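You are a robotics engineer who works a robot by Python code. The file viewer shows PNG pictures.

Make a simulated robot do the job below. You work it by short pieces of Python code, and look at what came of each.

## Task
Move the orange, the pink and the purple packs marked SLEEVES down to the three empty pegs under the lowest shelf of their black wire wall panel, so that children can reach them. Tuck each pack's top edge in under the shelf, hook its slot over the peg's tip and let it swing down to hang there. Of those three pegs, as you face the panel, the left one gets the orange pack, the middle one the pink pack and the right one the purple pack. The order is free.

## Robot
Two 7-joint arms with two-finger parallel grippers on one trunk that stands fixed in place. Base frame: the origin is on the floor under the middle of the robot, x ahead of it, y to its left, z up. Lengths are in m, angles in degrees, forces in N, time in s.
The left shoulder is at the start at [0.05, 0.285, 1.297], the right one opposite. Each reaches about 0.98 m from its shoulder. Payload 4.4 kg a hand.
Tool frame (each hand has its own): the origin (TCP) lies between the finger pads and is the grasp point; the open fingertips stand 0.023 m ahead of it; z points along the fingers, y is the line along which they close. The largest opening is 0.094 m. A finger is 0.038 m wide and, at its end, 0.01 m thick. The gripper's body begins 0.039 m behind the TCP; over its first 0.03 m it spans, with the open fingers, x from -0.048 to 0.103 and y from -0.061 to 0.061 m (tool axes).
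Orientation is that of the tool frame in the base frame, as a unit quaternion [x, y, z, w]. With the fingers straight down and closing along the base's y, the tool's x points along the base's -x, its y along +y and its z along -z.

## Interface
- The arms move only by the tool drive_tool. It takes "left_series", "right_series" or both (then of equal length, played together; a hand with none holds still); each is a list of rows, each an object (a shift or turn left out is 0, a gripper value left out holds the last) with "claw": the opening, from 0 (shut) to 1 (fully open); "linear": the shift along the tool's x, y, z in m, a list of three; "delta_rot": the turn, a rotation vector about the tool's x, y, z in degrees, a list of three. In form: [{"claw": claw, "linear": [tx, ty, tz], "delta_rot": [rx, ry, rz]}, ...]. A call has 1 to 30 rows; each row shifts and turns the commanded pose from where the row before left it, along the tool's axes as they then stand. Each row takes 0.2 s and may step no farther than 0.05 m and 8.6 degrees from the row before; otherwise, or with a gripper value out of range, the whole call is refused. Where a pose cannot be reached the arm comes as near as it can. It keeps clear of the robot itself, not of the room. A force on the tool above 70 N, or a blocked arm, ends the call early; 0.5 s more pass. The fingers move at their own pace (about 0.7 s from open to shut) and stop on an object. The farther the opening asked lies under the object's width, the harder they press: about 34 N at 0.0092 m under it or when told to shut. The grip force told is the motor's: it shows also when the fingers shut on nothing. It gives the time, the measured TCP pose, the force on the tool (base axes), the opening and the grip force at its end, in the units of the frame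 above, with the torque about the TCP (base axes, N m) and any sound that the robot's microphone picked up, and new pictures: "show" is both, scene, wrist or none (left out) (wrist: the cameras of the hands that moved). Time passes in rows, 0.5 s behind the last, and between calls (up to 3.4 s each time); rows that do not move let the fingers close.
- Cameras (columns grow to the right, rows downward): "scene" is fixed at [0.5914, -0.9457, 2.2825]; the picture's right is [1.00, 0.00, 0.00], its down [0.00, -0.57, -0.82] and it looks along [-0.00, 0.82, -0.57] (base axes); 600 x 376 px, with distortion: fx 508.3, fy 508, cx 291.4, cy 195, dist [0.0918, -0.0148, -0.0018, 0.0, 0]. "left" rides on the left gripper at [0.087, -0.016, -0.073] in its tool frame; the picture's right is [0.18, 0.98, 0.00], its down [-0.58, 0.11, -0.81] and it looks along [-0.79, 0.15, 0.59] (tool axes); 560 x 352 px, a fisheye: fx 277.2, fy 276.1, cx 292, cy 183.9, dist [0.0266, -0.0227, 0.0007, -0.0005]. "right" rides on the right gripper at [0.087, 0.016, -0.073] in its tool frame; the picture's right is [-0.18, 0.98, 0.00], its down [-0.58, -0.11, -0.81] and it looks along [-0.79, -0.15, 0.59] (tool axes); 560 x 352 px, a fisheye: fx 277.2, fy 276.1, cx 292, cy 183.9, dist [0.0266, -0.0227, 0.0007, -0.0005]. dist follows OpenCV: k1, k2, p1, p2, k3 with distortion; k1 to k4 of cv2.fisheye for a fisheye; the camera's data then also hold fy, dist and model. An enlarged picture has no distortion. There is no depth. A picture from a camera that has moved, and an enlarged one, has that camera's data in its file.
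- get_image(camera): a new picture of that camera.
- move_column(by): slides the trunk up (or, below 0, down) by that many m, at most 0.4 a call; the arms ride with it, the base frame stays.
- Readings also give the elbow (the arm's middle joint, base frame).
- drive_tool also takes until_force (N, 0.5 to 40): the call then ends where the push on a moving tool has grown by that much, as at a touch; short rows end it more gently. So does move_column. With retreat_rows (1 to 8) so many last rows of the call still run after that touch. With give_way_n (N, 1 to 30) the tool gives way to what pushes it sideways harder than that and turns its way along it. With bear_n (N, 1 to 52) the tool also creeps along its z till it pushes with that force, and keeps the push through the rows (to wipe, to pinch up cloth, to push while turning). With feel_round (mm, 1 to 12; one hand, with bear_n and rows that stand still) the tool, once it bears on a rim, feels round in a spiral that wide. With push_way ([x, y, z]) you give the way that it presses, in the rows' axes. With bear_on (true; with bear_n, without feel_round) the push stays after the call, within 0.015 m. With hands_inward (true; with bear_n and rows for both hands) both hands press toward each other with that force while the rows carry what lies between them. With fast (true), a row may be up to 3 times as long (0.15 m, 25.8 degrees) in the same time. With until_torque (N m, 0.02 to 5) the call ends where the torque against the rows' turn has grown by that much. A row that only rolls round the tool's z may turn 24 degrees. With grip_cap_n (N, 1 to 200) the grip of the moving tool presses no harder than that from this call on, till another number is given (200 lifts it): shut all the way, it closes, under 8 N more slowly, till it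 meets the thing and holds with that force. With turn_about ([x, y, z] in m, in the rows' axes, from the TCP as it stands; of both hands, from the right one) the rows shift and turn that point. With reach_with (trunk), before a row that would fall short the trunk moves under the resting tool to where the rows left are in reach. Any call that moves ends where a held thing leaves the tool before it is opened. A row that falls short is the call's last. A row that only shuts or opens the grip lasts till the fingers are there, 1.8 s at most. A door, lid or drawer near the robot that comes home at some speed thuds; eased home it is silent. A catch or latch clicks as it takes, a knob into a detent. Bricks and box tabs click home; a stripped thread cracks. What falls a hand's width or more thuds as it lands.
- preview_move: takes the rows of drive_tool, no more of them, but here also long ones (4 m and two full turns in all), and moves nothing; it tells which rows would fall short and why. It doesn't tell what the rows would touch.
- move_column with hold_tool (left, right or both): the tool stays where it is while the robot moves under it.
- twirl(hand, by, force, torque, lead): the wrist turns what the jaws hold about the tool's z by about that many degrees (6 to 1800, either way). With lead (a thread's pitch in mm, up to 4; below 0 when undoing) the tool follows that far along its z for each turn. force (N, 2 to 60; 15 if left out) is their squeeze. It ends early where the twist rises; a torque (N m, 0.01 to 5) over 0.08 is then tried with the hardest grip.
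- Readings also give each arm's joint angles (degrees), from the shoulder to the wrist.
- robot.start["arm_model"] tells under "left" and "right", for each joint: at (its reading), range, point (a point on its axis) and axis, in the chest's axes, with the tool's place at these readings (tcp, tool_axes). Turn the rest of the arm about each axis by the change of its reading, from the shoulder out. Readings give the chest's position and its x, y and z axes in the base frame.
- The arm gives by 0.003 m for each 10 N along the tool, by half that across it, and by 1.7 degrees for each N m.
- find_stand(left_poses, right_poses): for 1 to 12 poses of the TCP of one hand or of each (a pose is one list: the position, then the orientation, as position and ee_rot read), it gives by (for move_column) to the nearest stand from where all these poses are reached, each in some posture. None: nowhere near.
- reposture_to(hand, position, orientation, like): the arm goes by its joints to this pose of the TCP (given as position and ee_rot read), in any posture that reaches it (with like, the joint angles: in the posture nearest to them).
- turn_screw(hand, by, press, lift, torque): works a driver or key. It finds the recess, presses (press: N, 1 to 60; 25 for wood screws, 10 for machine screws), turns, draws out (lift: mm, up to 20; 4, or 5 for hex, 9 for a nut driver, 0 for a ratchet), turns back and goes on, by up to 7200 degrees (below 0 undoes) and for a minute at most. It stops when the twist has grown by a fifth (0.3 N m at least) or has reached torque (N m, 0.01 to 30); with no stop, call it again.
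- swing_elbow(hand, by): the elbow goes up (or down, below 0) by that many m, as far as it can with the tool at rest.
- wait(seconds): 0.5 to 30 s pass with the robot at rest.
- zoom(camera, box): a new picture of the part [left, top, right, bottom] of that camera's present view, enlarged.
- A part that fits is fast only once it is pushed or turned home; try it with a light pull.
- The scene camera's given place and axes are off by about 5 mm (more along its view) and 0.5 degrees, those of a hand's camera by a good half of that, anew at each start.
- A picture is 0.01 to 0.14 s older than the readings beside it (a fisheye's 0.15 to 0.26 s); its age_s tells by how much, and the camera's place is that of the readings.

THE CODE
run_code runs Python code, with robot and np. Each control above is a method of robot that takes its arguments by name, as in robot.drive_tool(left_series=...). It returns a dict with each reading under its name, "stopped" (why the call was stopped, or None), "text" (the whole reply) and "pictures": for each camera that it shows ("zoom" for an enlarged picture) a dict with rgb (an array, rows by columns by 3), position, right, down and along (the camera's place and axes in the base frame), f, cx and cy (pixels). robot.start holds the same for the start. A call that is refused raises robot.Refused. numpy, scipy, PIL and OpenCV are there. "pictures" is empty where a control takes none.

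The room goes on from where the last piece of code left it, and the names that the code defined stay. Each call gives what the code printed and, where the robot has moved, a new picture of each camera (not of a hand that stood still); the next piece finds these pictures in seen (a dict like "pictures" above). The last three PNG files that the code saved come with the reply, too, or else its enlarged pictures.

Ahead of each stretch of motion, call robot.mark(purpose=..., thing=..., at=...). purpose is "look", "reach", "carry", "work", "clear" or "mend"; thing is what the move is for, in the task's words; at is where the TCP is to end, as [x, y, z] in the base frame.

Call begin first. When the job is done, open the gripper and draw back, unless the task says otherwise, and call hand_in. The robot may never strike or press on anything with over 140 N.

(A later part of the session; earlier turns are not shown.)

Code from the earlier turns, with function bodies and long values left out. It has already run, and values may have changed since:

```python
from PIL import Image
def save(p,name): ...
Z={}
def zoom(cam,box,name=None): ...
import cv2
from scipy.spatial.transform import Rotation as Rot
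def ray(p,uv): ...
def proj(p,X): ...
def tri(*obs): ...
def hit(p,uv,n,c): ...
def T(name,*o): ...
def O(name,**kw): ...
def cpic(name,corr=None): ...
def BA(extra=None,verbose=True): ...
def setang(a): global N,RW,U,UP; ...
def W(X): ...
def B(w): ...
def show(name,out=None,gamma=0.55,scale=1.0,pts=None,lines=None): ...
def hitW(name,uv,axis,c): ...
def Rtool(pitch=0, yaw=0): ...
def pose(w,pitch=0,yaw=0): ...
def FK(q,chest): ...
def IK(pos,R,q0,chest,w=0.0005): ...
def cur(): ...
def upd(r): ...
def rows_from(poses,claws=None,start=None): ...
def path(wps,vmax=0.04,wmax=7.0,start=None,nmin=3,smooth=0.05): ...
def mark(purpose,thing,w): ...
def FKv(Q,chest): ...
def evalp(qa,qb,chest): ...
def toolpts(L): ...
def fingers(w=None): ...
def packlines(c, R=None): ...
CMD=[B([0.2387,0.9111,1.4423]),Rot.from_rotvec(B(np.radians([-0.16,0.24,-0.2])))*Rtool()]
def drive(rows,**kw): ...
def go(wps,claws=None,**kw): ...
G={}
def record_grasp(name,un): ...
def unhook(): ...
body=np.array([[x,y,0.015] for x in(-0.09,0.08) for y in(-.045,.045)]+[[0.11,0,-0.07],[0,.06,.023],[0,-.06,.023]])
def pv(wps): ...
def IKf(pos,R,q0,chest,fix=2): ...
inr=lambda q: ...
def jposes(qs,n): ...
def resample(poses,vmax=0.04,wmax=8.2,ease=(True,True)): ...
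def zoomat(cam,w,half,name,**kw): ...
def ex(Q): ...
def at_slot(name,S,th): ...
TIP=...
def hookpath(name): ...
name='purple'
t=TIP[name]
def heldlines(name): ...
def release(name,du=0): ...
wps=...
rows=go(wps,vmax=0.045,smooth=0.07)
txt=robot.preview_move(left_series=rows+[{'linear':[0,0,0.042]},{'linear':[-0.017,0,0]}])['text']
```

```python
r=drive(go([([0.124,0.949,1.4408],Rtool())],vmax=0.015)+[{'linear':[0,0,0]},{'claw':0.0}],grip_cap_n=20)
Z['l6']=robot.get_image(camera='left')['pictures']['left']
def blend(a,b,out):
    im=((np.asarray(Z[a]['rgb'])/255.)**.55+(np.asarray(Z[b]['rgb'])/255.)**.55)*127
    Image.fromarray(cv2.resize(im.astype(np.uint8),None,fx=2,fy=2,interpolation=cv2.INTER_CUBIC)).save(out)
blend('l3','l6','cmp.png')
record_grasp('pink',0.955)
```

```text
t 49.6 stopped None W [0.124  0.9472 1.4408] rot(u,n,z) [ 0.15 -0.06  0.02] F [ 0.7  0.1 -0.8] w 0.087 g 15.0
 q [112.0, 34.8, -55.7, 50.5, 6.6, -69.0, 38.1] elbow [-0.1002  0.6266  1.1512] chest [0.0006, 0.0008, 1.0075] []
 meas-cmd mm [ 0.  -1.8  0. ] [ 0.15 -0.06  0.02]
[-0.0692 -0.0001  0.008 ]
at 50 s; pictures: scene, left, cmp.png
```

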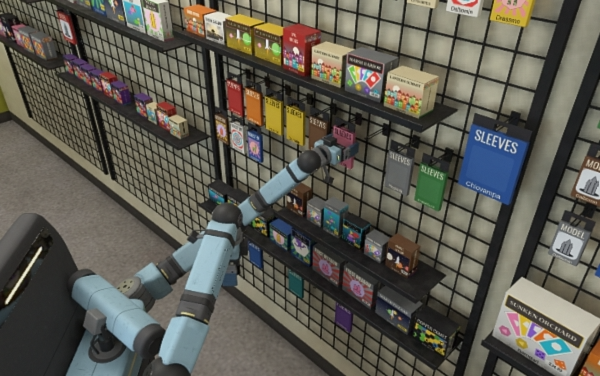

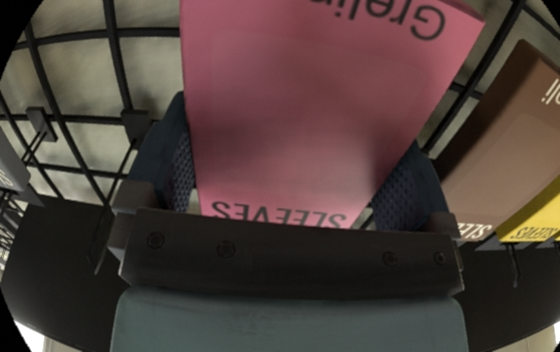

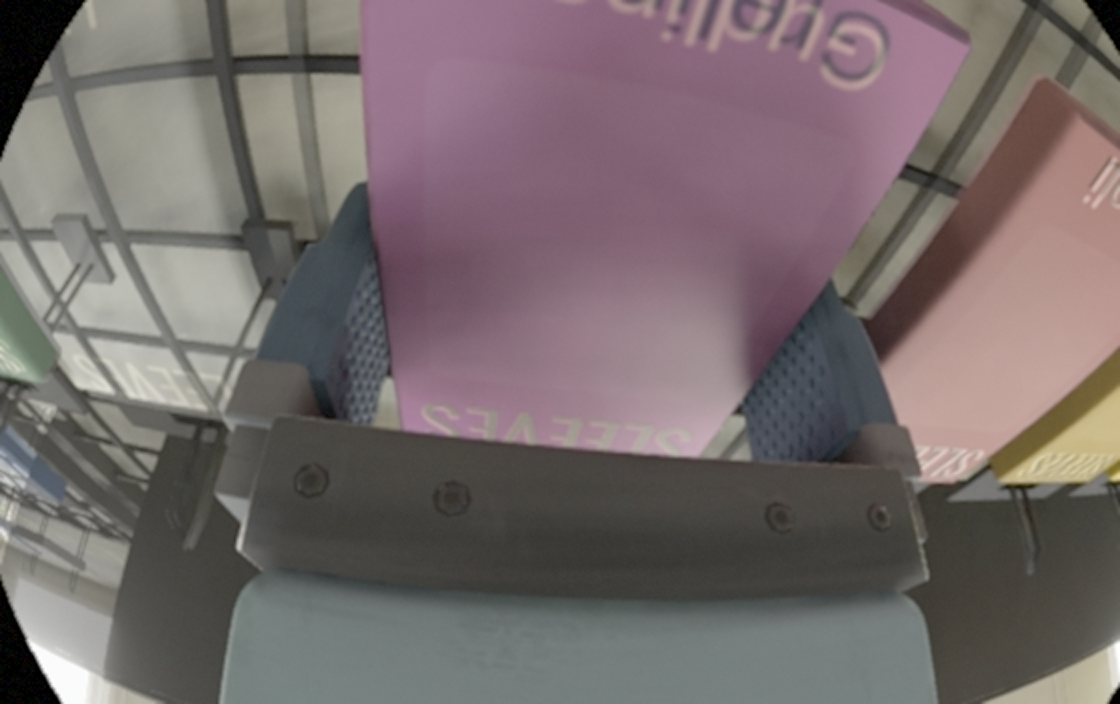

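```python
name='pink';G[name]['slot']=np.array([-0.0685,-0.0002,0.0075]);TIP[name]=np.array([0.0458,0.9138,0.7275]);t=TIP[name]
def clear_ok(poses):
    m=0
    for p,R in poses:
        a=W(p+R.apply(body));s=(a[:,2]>0.80)&(a[:,2]<1.22)
        if s.any(): m=max(m,a[s,1].max())
    print('max n beside shelves',round(m,3));return m<0.82
mark('carry','pink SLEEVES pack',hookpath(name)[-1][0])
r=unhook()
if not r['stopped']:
    wps=[([0.12,0.79,1.455],Rtool(0)),([0.10,0.765,1.25],Rtool(0)),([0.06,0.765,0.85],Rtool(13)),at_slot(name,t+[0,-0.105,0.004],20),at_slot(name,t+[0,-0.018,0.0],20)]
    rows=go(wps,vmax=0.043,smooth=0.06);print(len(rows))
    po=path(wps,start=tuple(CMD),vmax=0.043,smooth=0.06)
    txt=robot.preview_move(left_series=rows+rows_from([(B(w),R) for w,R in hookpath(name)[-1:]],start=po[-1]))['text'];print(txt)
    if txt.startswith('every') and clear_ok(po):
        r=drive(rows)
        zoomat('scene',t+[0,-0.02,-0.01],22,'s_c2',scale=1.5,pts=B([t]),lines=heldlines(name)[1:])
        zoomat('right',t+[0,-0.02,-0.01],20,'r_c2',scale=1.5,pts=B([t]),lines=heldlines(name)[1:])
```

```text
t 53.1 stopped None W [0.1244 0.888  1.458 ] rot(u,n,z) [ 0.07 -0.03 -0.16] F [-0.2  0.2 -0.2] w 0.0864 g 20.0
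 q [112.8, 36.8, -56.1, 61.1, 7.8, -78.3, 38.4] elbow [-0.1144  0.625   1.1501] chest [0.0007, 0.0009, 1.007] []
 meas-cmd mm [ 0.4 -1.   0.2] [ 0.07 -0.03 -0.16]
26
every row is in reach
max n beside shelves 0.814
t 58.7 stopped None W [0.0446 0.8667 0.6659] rot(u,n,z) [-19.87   0.07  -0.33] F [-0.4 -0.1 -0.7] w 0.0864 g 18.9
 q [47.9, 62.3, -74.2, 92.5, -6.0, -70.4, 105.6] elbow [-0.3111  0.6069  0.8666] chest [0.0002, 0.0009, 1.0079] []
 meas-cmd mm [-1.1  1.2  0.3] [-0.02  0.06 -0.37]
s_c2 (377, 600, 3) 4380.5 140.1 -637.4
r_c2 (560, 560, 3) 1526.3 -1163.6 1410.8
at 59 s; pictures: scene, left, s_c2.png, r_c2.png
```

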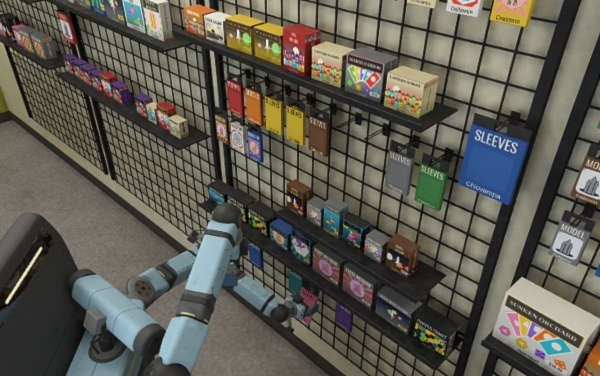

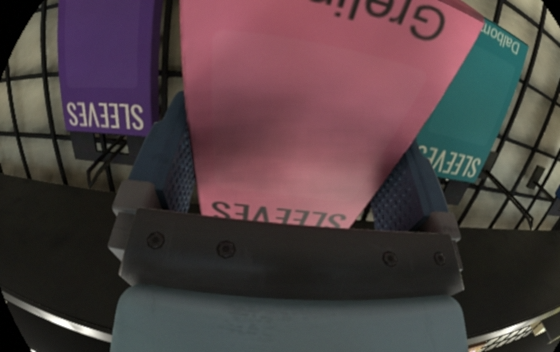

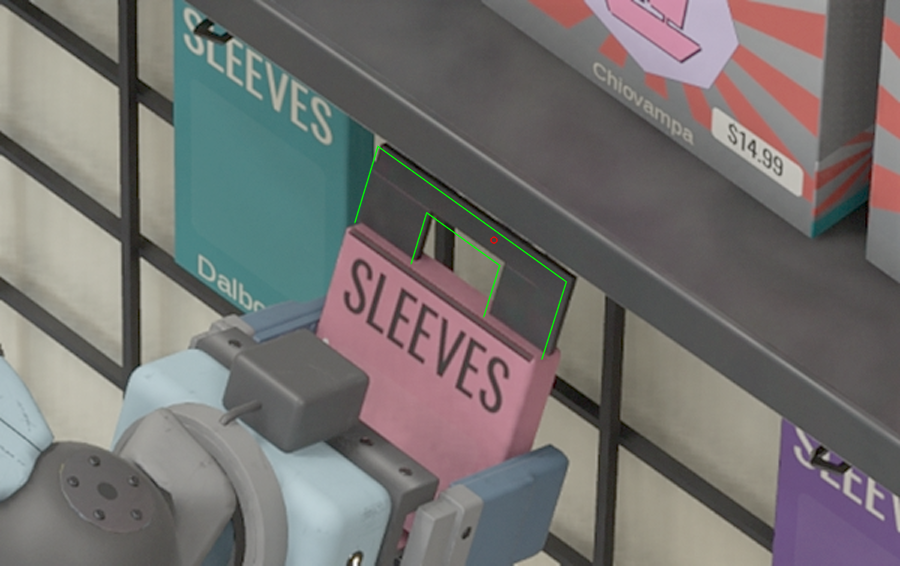

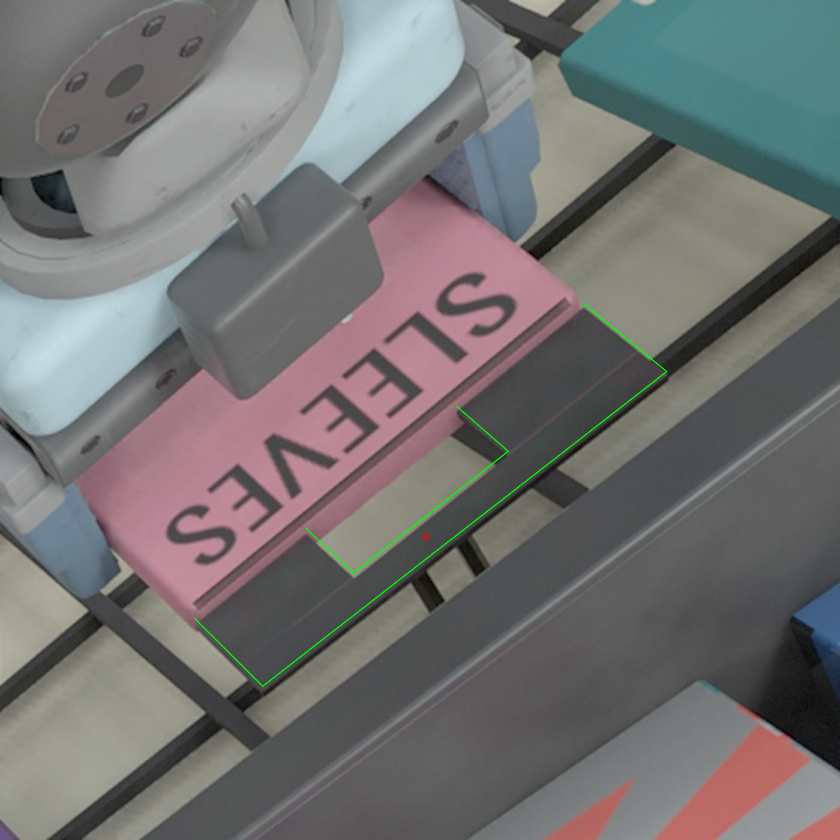

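```python
r=drive(go(hookpath(name),vmax=0.006,wmax=2.5,smooth=0.005),until_force=4)
zoomat('right',t+[0,0,-0.01],20,'r_c2',scale=1.0,pts=B([t]),lines=heldlines(name)[1:])
```

```text
t 62.6 stopped None W [0.0451 0.9408 0.6459] rot(u,n,z) [-4.66  0.17 -0.13] F [-0.4 -0.4 -0.5] w 0.0864 g 19.5
 q [48.0, 55.3, -75.5, 74.1, -24.9, -64.9, 116.4] elbow [-0.2696  0.605   0.8405] chest [0.0001, 0.0009, 1.0081] []
 meas-cmd mm [-0.5  0.3 -1. ] [ 0.19  0.22 -0.16]
r_c2 (560, 560, 3) 1518.6 -1178.3 1375.0
at 63 s; pictures: scene, left, r_c2.png
```

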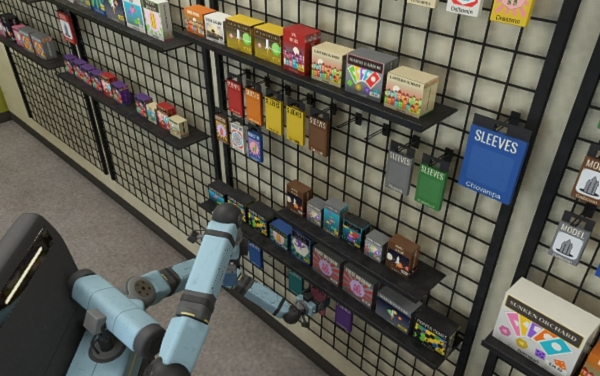

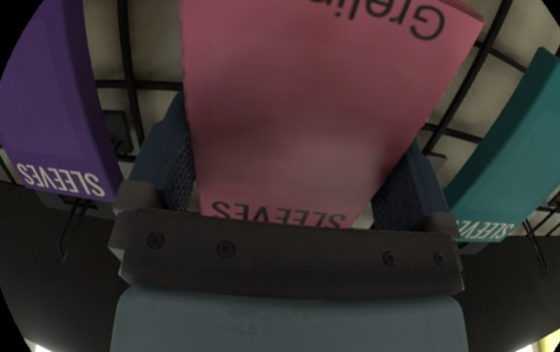

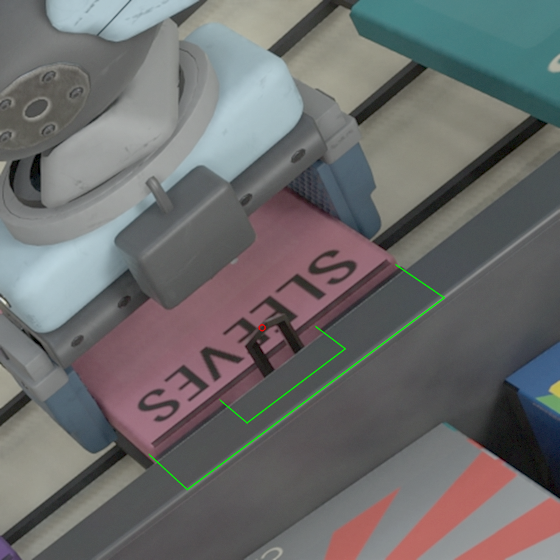

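```python
def release(name,du=0,dz=-0.001):
    w=W(CMD[0]);R=CMD[1];end=w+[du,-0.15,0.012]
    mark('clear',name+' SLEEVES pack',end)
    st=(B(w+[0,0,dz]),R)
    rows=rows_from([st],start=tuple(CMD))+[{'claw':1.0},{'linear':[0,0,0]}]
    rows+=rows_from(path([(w+[0,-0.07,0.0],R),(end,R)],start=st,vmax=0.025,smooth=0.02),start=st)
    return drive(rows)
r=release('pink',-0.02)
zoomat('left',TIP['pink']+[0,0.015,-0.02],70,'l_e2',pts=B([TIP['pink']]))
zoomat('left',TIP['orange'],25,'l_e1',pts=B([TIP['orange']]))
wps=[([-0.04,0.775,0.80],Rtool(4)),([-0.27,0.775,1.22],Rtool(0)),([-0.332,0.815,1.447],Rtool(0)),([-0.332,0.90,1.448],Rtool(0))]
rows=go(wps,vmax=0.043,smooth=0.07);print(len(rows))
print(robot.preview_move(left_series=rows+[{'linear':[0,0,0.045]},{'linear':[-0.017,0,0]}])['text'])
```

```text
t 65.4 stopped None W [0.0232 0.7898 0.6597] rot(u,n,z) [-4.66  0.17 -0.13] F [ 0.9  0.6 -0.3] w 0.0942 g 0.0
 q [40.3, 63.2, -76.1, 101.5, -26.1, -85.1, 114.9] elbow [-0.3302  0.5874  0.855 ] chest [-0.0, 0.0008, 1.0077] []
 meas-cmd mm [-2.4 -0.8  0.8] [ 0.19  0.22 -0.16]
l_e2 (560, 560, 3) 910.0 407.5 632.4
l_e1 (560, 560, 3) 1716.0 -1225.0 455.8
25
every row is in reach
at 65 s; pictures: scene, left, l_e2.png, l_e1.png
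```

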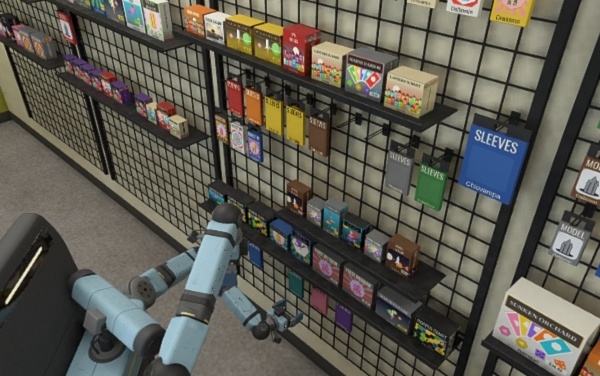

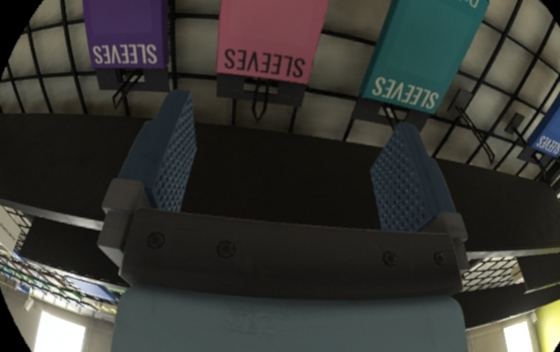

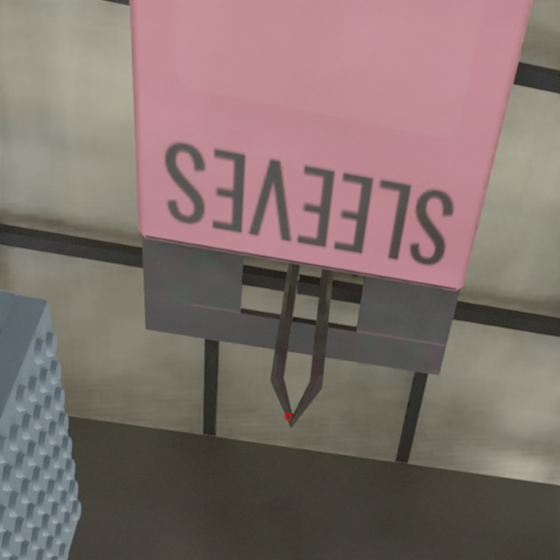

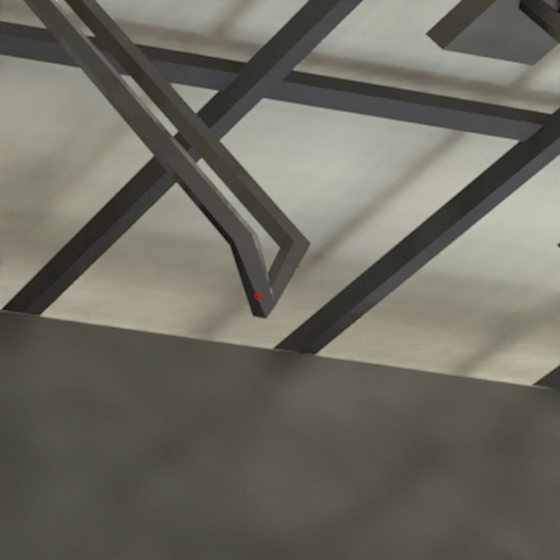

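```python
X,e=tri((cpic('l_e1'),(265,311)),(cpic('l_d1'),(326,298)),(cpic('s_t1'),(224,143)));print('tip1',W(X),e)
mark('reach','orange SLEEVES pack',[-0.332,0.943,1.448])
r=drive(rows)
Z['l7']=robot.get_image(camera='left')['pictures']['left']
show('l7',scale=2,lines=fingers()+packlines([-0.332,0.950,1.44]))
zoomat('scene',[-0.332,0.90,1.40],42,'s_o',scale=1.6,pts=np.vstack([B([[-0.335,0.905,1.3425]]),toolpts([[0.087,-0.016,-0.073]])]))
```

```text
tip1 [-0.233   0.9106  0.7286] [0.0011, 0.0003, 0.0008]
t 70.9 stopped None W [-0.3323  0.9     1.4466] rot(u,n,z) [0.   0.   0.02] F [0. 0. 0.] w 0.0942 g 0.0
 q [22.5, 128.0, -6.1, 71.7, 76.3, -36.3, 37.9] elbow [-0.4585  0.4137  1.2511] chest [0.0002, 0.0009, 1.0079] []
 meas-cmd mm [-0.3  0.  -1.4] [-0.   -0.    0.02]
s_o (377, 600, 3) 2292.9 508.6 538.3
at 71 s; pictures: scene, left, l7.png, s_o.png
```

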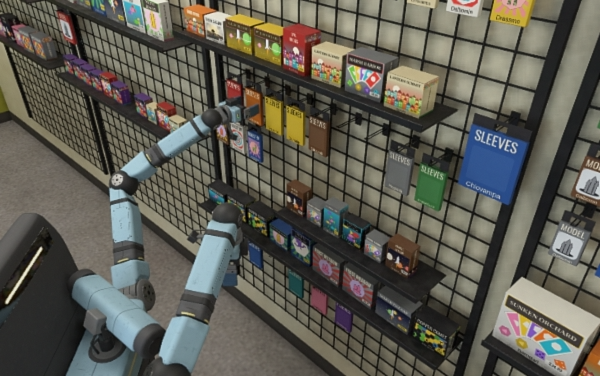

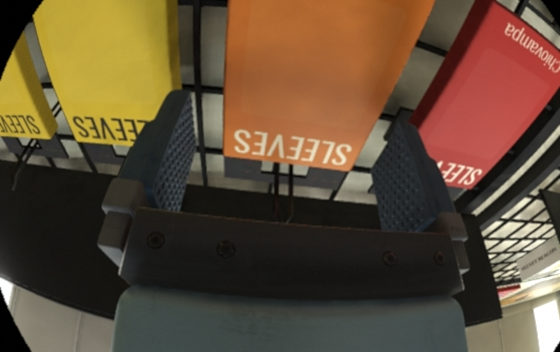

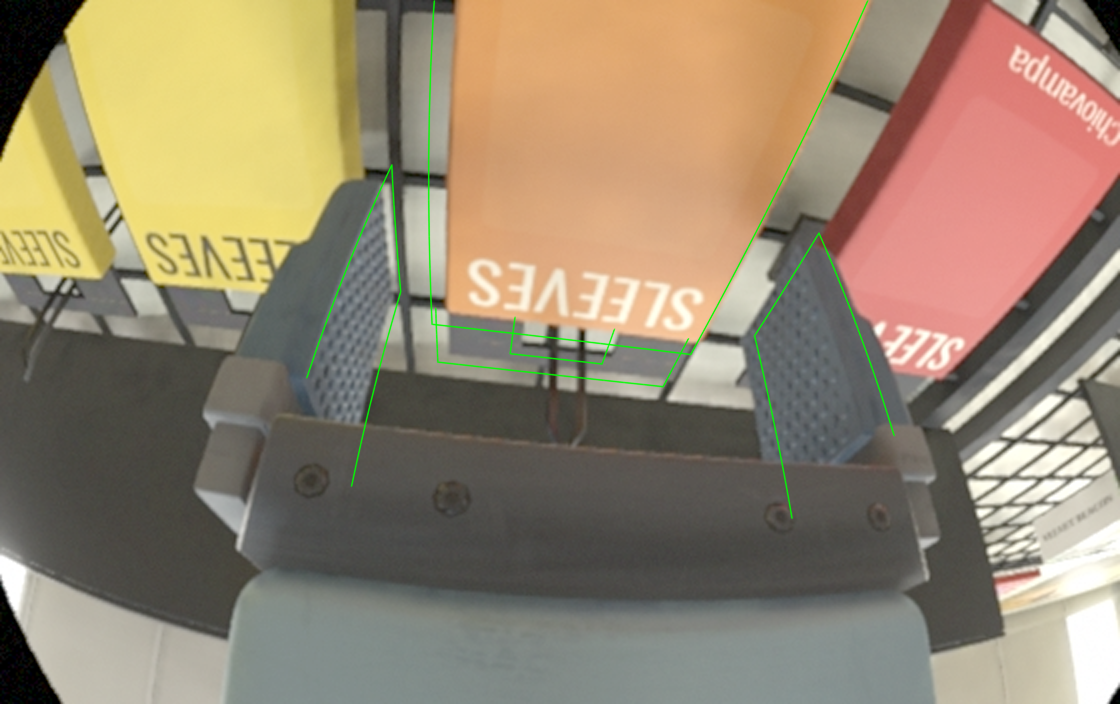

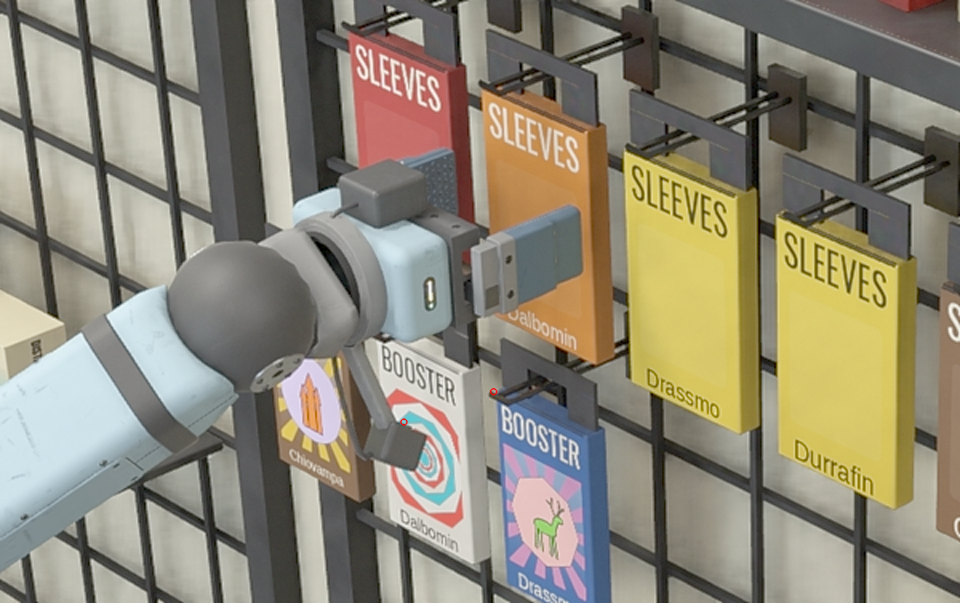

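```python
def toolcam():
    p=dict(Z['l7']);p['position']=np.array([0.087,-0.016,-0.073])
    s=robot.start['pictures']['left'];R=Rot.from_quat(robot.start['left_ee_rot'])
    for k in('right','down','along'): p[k]=R.inv().apply(s[k])
    return p
tc=toolcam()
print('fingers',[hit(tc,(np.array(uv)-.5)/2,np.array([0,0,1.]),0.023) for uv in((392,295),(742,340))])
for nm,pts in(('purple',[(419,339),(673,368),(414,0),(848,0)]),('pink',[(434,330),(682,357),(433,0),(857,0)]),('orange',[(447,311),(700,343),(453,0),(868,0)])):
    H=lambda z:np.array([hit(tc,(np.array(uv)-.5)/2,np.array([0,0,1.]),z) for uv in pts])
    h=H(0.04);wd=(h[1,1]-h[0,1]+h[3,1]-h[2,1])/2;z=0.113*0.086/wd-0.073;h=H(z)
    print(nm,'front z',round(z,4),'mid y',h[:,1].mean().round(4),'top x',h[:2,0].round(4))
print('tool y in wall',W(cur()[1].apply([0,1,0])))
name='orange';TIP[name]=np.array([-0.233,0.911,0.728]);t=TIP[name];G[name]=dict(slot=np.array([-0.062,0,0.0075]),R=Rot.identity())
def downpath(um): return [([-0.33,0.79,1.46],Rtool(0)),([-0.28,0.76,1.25],Rtool(0)),([um,0.76,0.85],Rtool(13)),at_slot(name,t+[0,-0.105,0.004],20),at_slot(name,t+[0,-0.018,0.0],20)]
pv([([-0.337,0.944,1.448],Rtool())]+downpath(-0.235)+hookpath(name))
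```

```text
fingers [array([-0.0193, -0.046 ,  0.023 ]), array([-0.02  ,  0.0494,  0.023 ])]
purple front z 0.0397 mid y -0.0007 top x [-0.0579 -0.0579]
pink front z 0.0439 mid y 0.003 top x [-0.0575 -0.0564]
orange front z 0.0457 mid y 0.0071 top x [-0.0493 -0.0498]
tool y in wall [-1.     -0.0003  0.    ]
every row is in reach
at 71 s; pictures: scene
```

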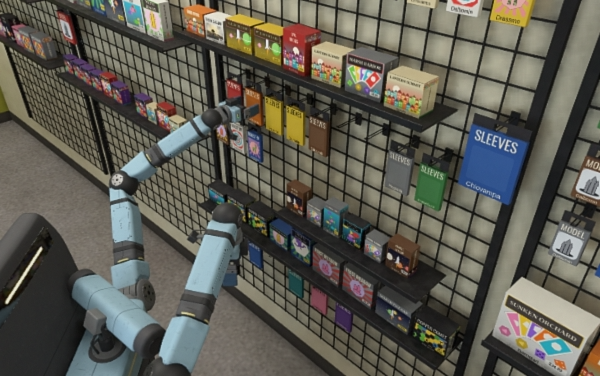

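```python
mark('reach','orange SLEEVES pack',[-0.3372,0.9425,1.448])
r=drive(go([([-0.3372,0.914,1.448],Rtool()),([-0.3372,0.9425,1.448],Rtool())],vmax=0.012,smooth=0.006)+[{'linear':[0,0,0]},{'claw':0.0}],grip_cap_n=20)
Z['l8']=robot.get_image(camera='left')['pictures']['left']
blend('l6','l8','cmp.png')
record_grasp('orange',0.950)
zoomat('scene',[-0.332,0.92,1.44],42,'s_o2',scale=1.6)
```

```text
t 73.1 stopped None W [-0.3371  0.9421  1.4483] rot(u,n,z) [-0.04  0.11 -0.09] F [ 0.4 -0.7  0. ] w 0.0867 g 19.3
 q [13.8, 126.5, -1.1, 62.7, 80.6, -33.3, 32.2] elbow [-0.4346  0.443   1.2534] chest [0.0001, 0.0008, 1.0079] []
 meas-cmd mm [ 0.1 -0.4  0.3] [-0.04  0.11 -0.09]
[-0.0617  0.0001  0.0079]
s_o2 (377, 600, 3) 2297.4 495.4 588.0
at 73 s; pictures: scene, left, cmp.png, s_o2.png
```

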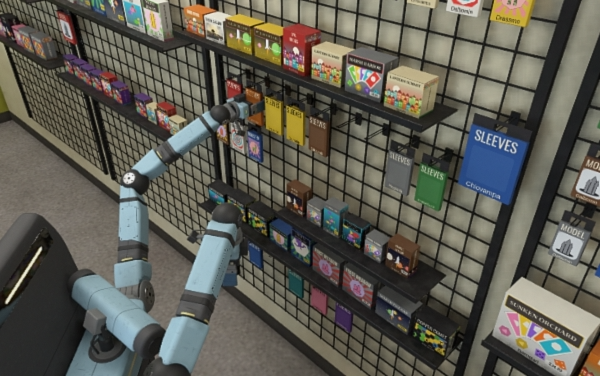

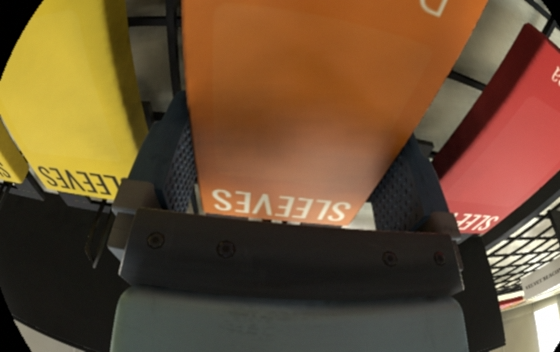

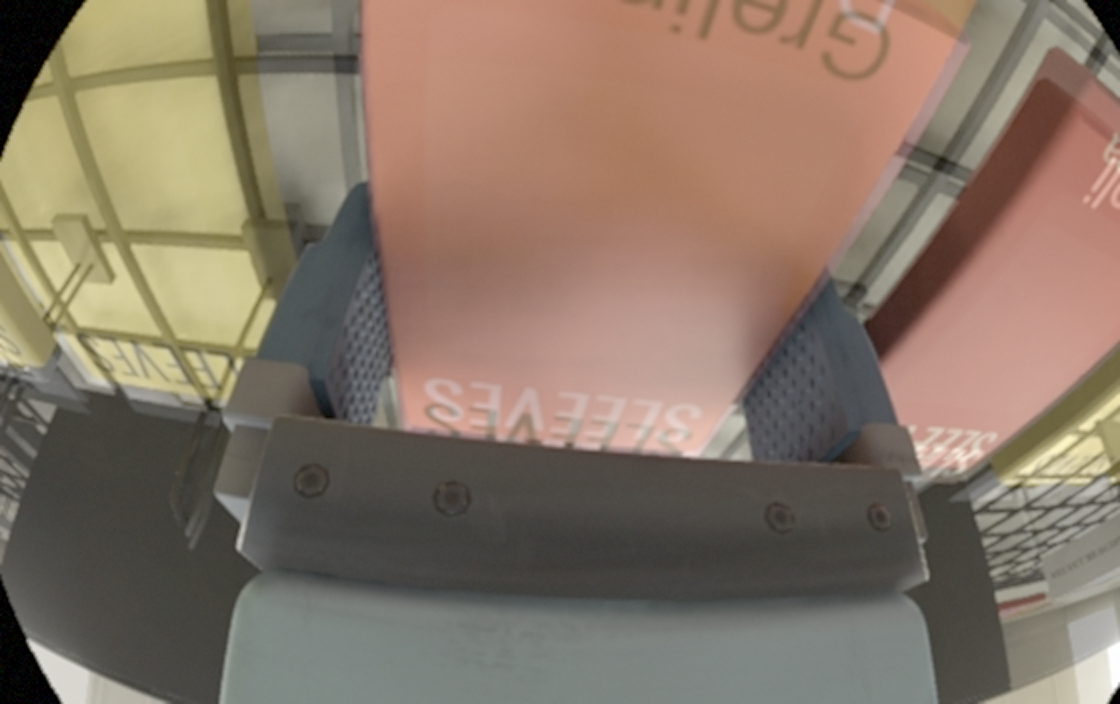

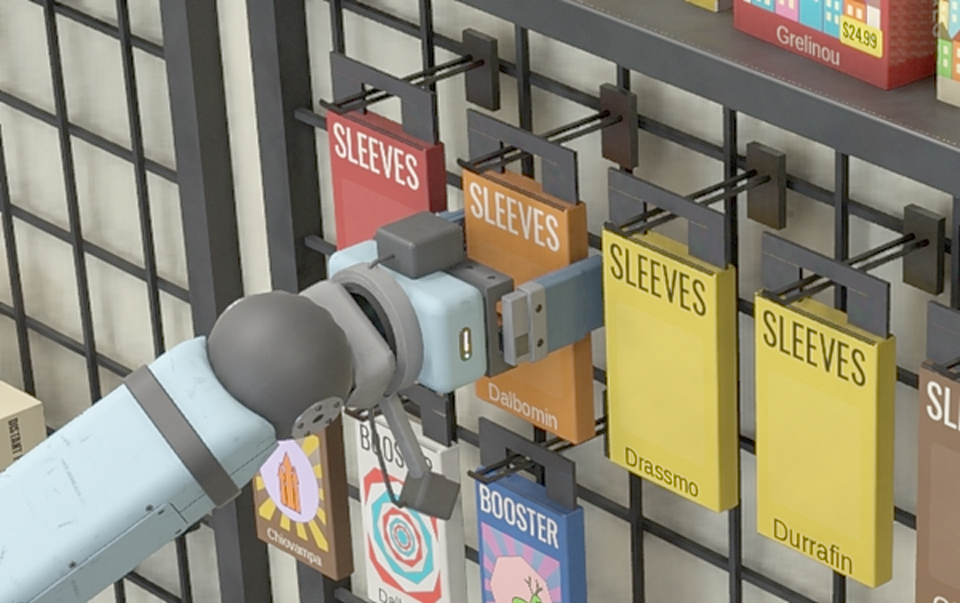

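```python
G[name]['slot']=np.array([-0.061,0.0,0.0082])
mark('carry','orange SLEEVES pack',hookpath(name)[-1][0])
r=unhook()
if not r['stopped']:
    po=path(downpath(-0.235),start=tuple(CMD),vmax=0.043,smooth=0.06)
    k=next(i for i,(p,R) in enumerate(po) if p[2]<0.70)+1;print(len(po),k,W(po[k-1][0]))
    txt=robot.preview_move(left_series=rows_from(po+[(B(w),R) for w,R in hookpath(name)[-1:]],start=tuple(CMD)))['text'];print(txt)
    if txt.startswith('every') and clear_ok(po):
        r=drive(rows_from(po[:k],start=tuple(CMD)))
        txt=robot.preview_move(left_series=rows_from(po[k:]+[(B(w),R) for w,R in hookpath(name)],start=tuple(CMD)))['text'];print(txt)
        if not r['stopped'] and txt.startswith('every') and np.linalg.norm(cur()[0]-CMD[0])<0.004 and r['left_joint angles'][0]>-45:
            r=drive(rows_from(po[k:],start=tuple(CMD)))
            zoomat('scene',t+[0,-0.02,-0.01],22,'s_c1',scale=1.5,pts=B([t]),lines=heldlines(name)[1:])
```

```text
t 76.6 stopped None W [-0.3362  0.8825  1.4666] rot(u,n,z) [ 0.    0.   -0.13] F [-0.   0.8 -1.1] w 0.0866 g 18.0
 q [23.8, 129.1, -5.1, 71.6, 78.5, -38.2, 35.3] elbow [-0.4599  0.4015  1.2536] chest [0.0002, 0.0009, 1.0078] []
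 meas-cmd mm [ 1.  -0.   1.6] [ 0.   -0.   -0.13]
26 23 [-0.2332  0.7936  0.6805]
every row is in reach
max n beside shelves 0.811
t 81.6 stopped None W [-0.233   0.7918  0.6833] rot(u,n,z) [-19.66   0.34  -0.36] F [ 0.3 -0.6 -0.4] w 0.0866 g 18.6
 q [62.7, 97.1, -109.0, 112.3, -18.7, -59.6, 129.1] elbow [-0.4873  0.5047  1.0174] chest [-0.0, 0.0008, 1.008] []
 meas-cmd mm [ 0.1 -1.8  2.8] [ 0.23  0.2  -0.29]
every row is in reach
t 82.7 stopped None W [-0.2322  0.8647  0.6744] rot(u,n,z) [-20.19  -0.06  -0.22] F [-0.4 -0.7 -1.8] w 0.0866 g 18.6
 q [63.4, 92.3, -106.2, 100.5, -15.6, -51.4, 128.5] elbow [-0.4642  0.5294  1.003 ] chest [0.0001, 0.0009, 1.008] []
 meas-cmd mm [0.9 0.3 0.9] [-0.15 -0.17 -0.09]
s_c1 (377, 600, 3) 4356.1 525.9 -368.3
at 83 s; pictures: scene, left, s_c1.png
```

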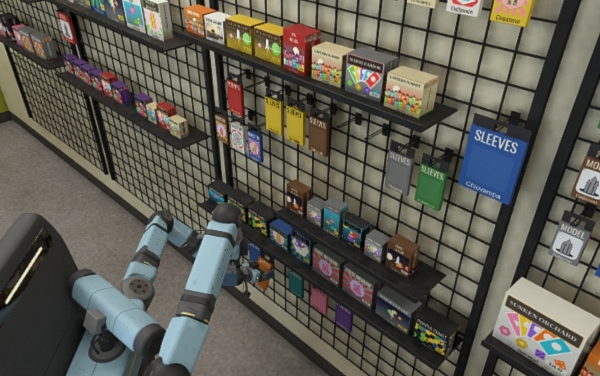

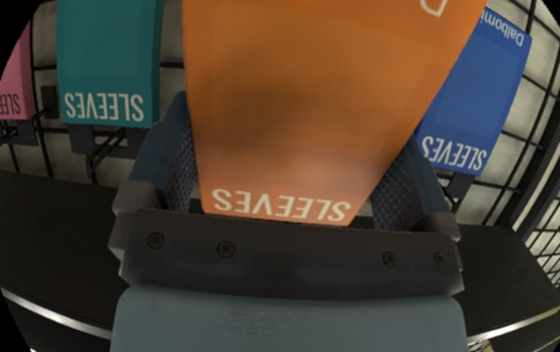

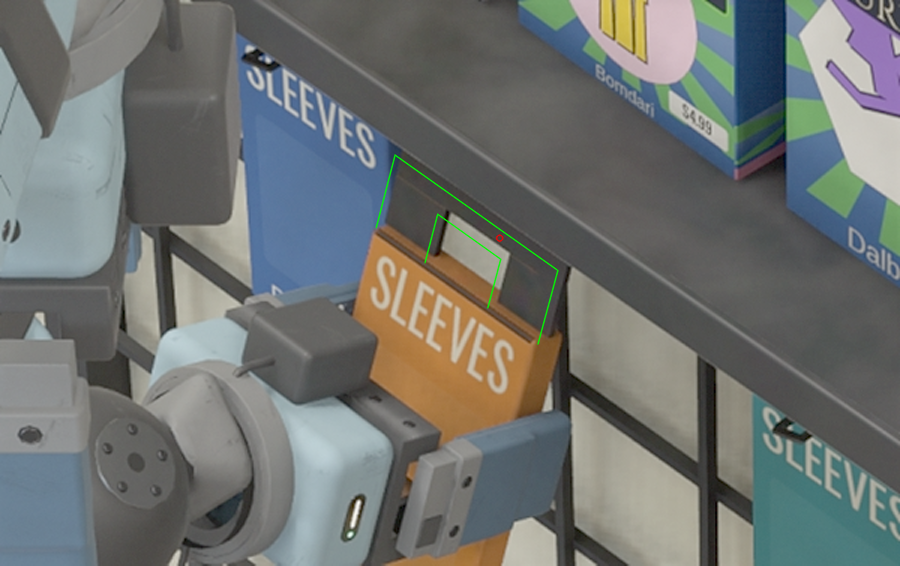

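```python
TIP[name]=np.array([-0.234,0.911,0.7273])
r=drive(go(hookpath(name),vmax=0.006,wmax=2.5,smooth=0.005),until_force=4)
zoomat('scene',t+[0,-0.0,-0.02],24,'s_c1',scale=1.5,pts=B([t]))
zoom('left',[190,170,370,250],'l_c1');show('l_c1')
```

```text
t 86.4 stopped None W [-0.2355  0.9382  0.6561] rot(u,n,z) [-5.3  -0.1  -0.13] F [-0.4  0.2 -0.9] w 0.0866 g 18.5
 q [59.0, 82.0, -106.2, 82.9, -30.7, -57.2, 144.7] elbow [-0.4149  0.5714  0.9621] chest [0.0001, 0.0009, 1.008] []
 meas-cmd mm [-1.4  0.7  1.8] [-0.25 -0.2  -0.03]
s_c1 (377, 600, 3) 3999.9 484.0 -315.1
l_c1 (560, 560, 3) 817.2 319.8 197.1
at 86 s; pictures: scene, left, s_c1.png, l_c1.png
```

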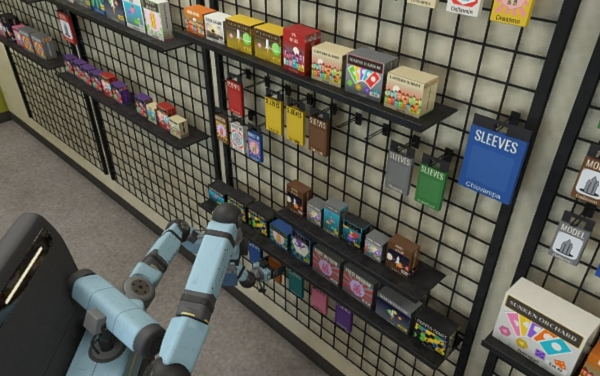

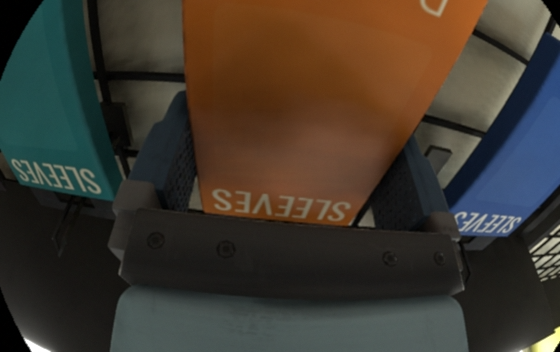

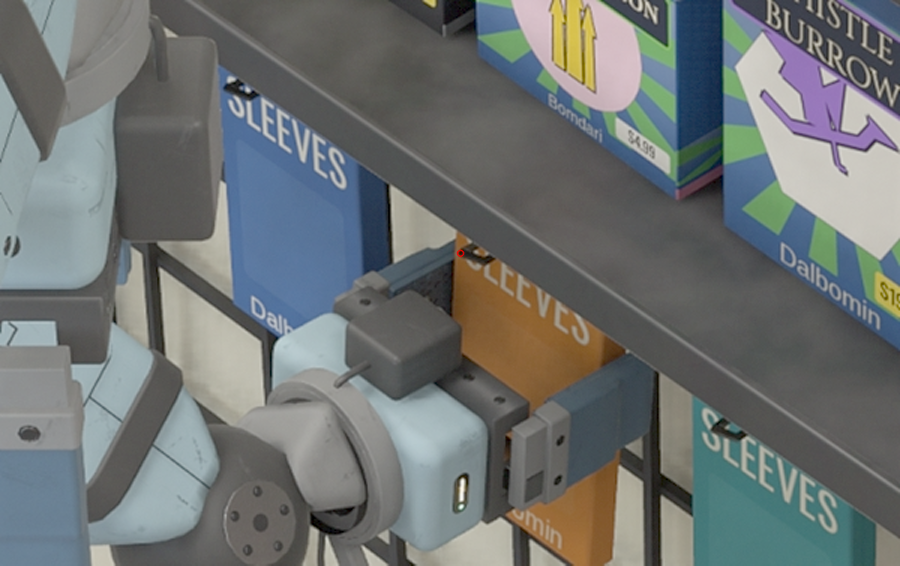

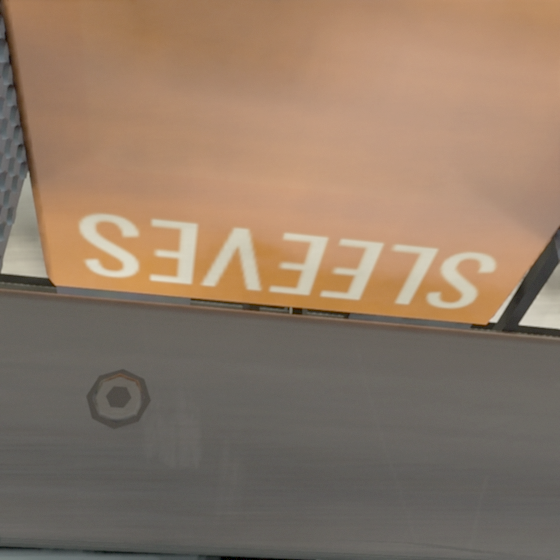

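```python
r=release('orange',0.0,-0.0025)
zoomat('left',TIP['orange']+[0,0.015,-0.02],70,'l_f1')
zoom('scene',[225,170,465,370],'s_f1');show('s_f1',gamma=0.8,scale=1.8)
zoom('scene',[170,0,470,220],'s_f2');show('s_f2',gamma=0.8,scale=1.8)
```

```text
t 89.5 stopped None W [-0.2341  0.7866  0.6674] rot(u,n,z) [-4.99  0.21 -0.06] F [ 1.1 -0.6  0.3] w 0.0942 g 0.0
 q [52.9, 91.3, -107.4, 108.4, -33.3, -75.1, 141.4] elbow [-0.4632  0.5329  0.9931] chest [0.0001, 0.0008, 1.008] []
 meas-cmd mm [-0.  -0.9  1.1] [0.05 0.11 0.03]
l_f1 (560, 560, 3) 926.1 308.1 643.6
s_f1 (377, 600, 3) 964.6 199.8 47.2
s_f2 (377, 600, 3) 881.0 251.5 333.1
at 89 s; pictures: scene, left, l_f1.png, s_f1.png, s_f2.png
```

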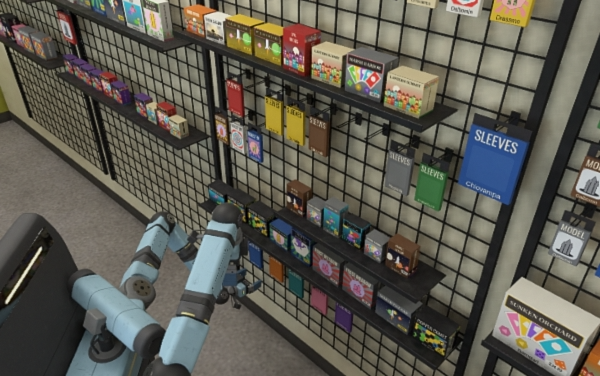

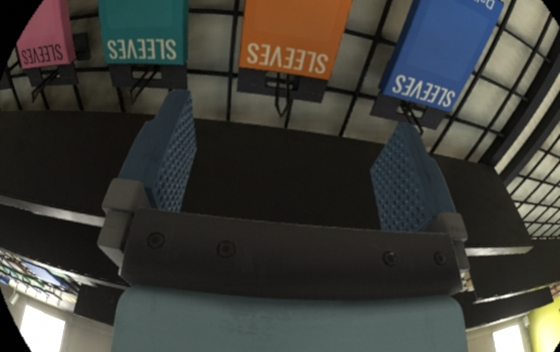

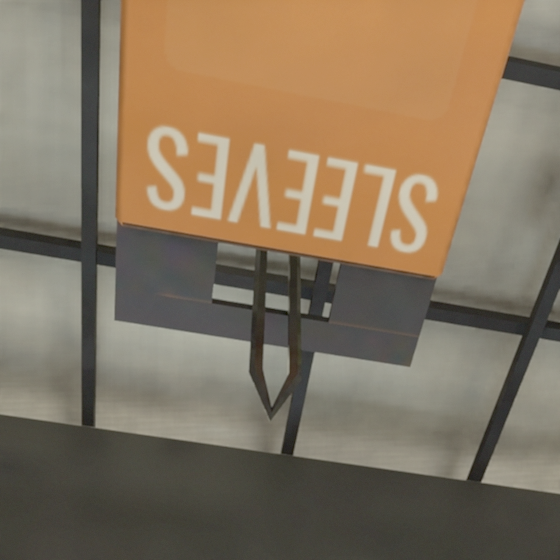

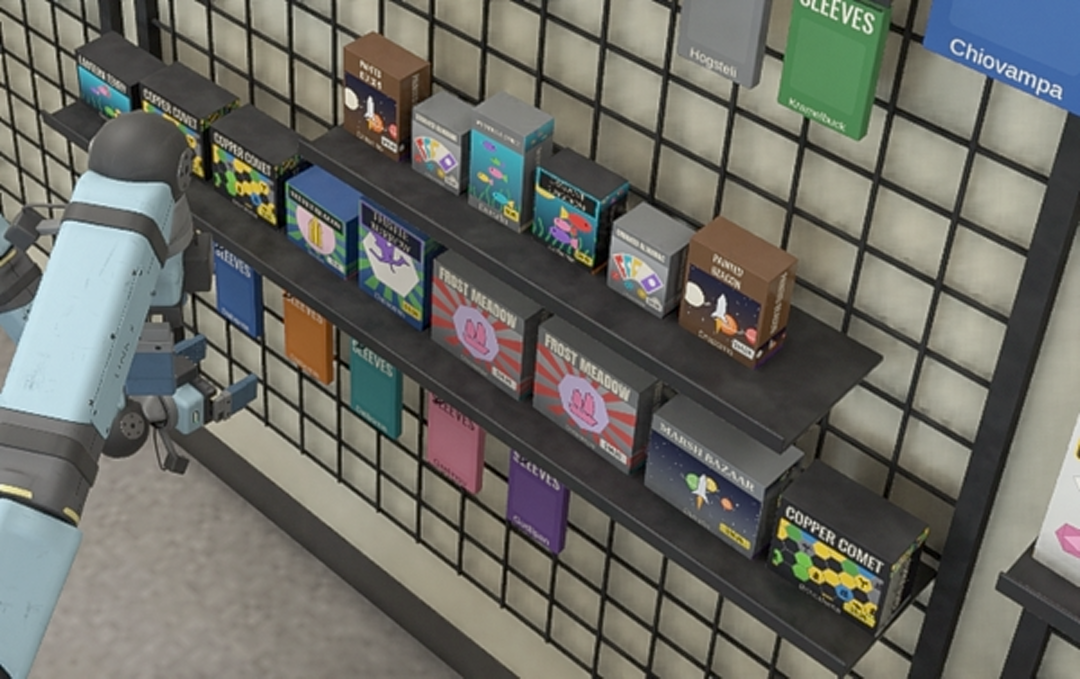

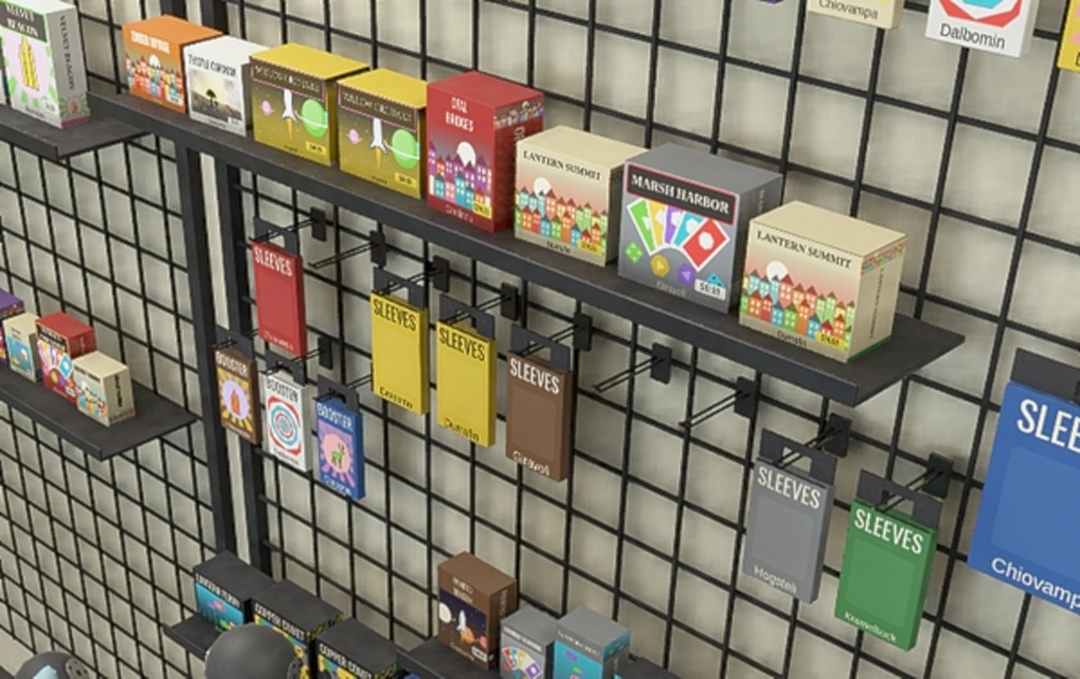

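Request:
hand_in()

```text
Handed in.
```

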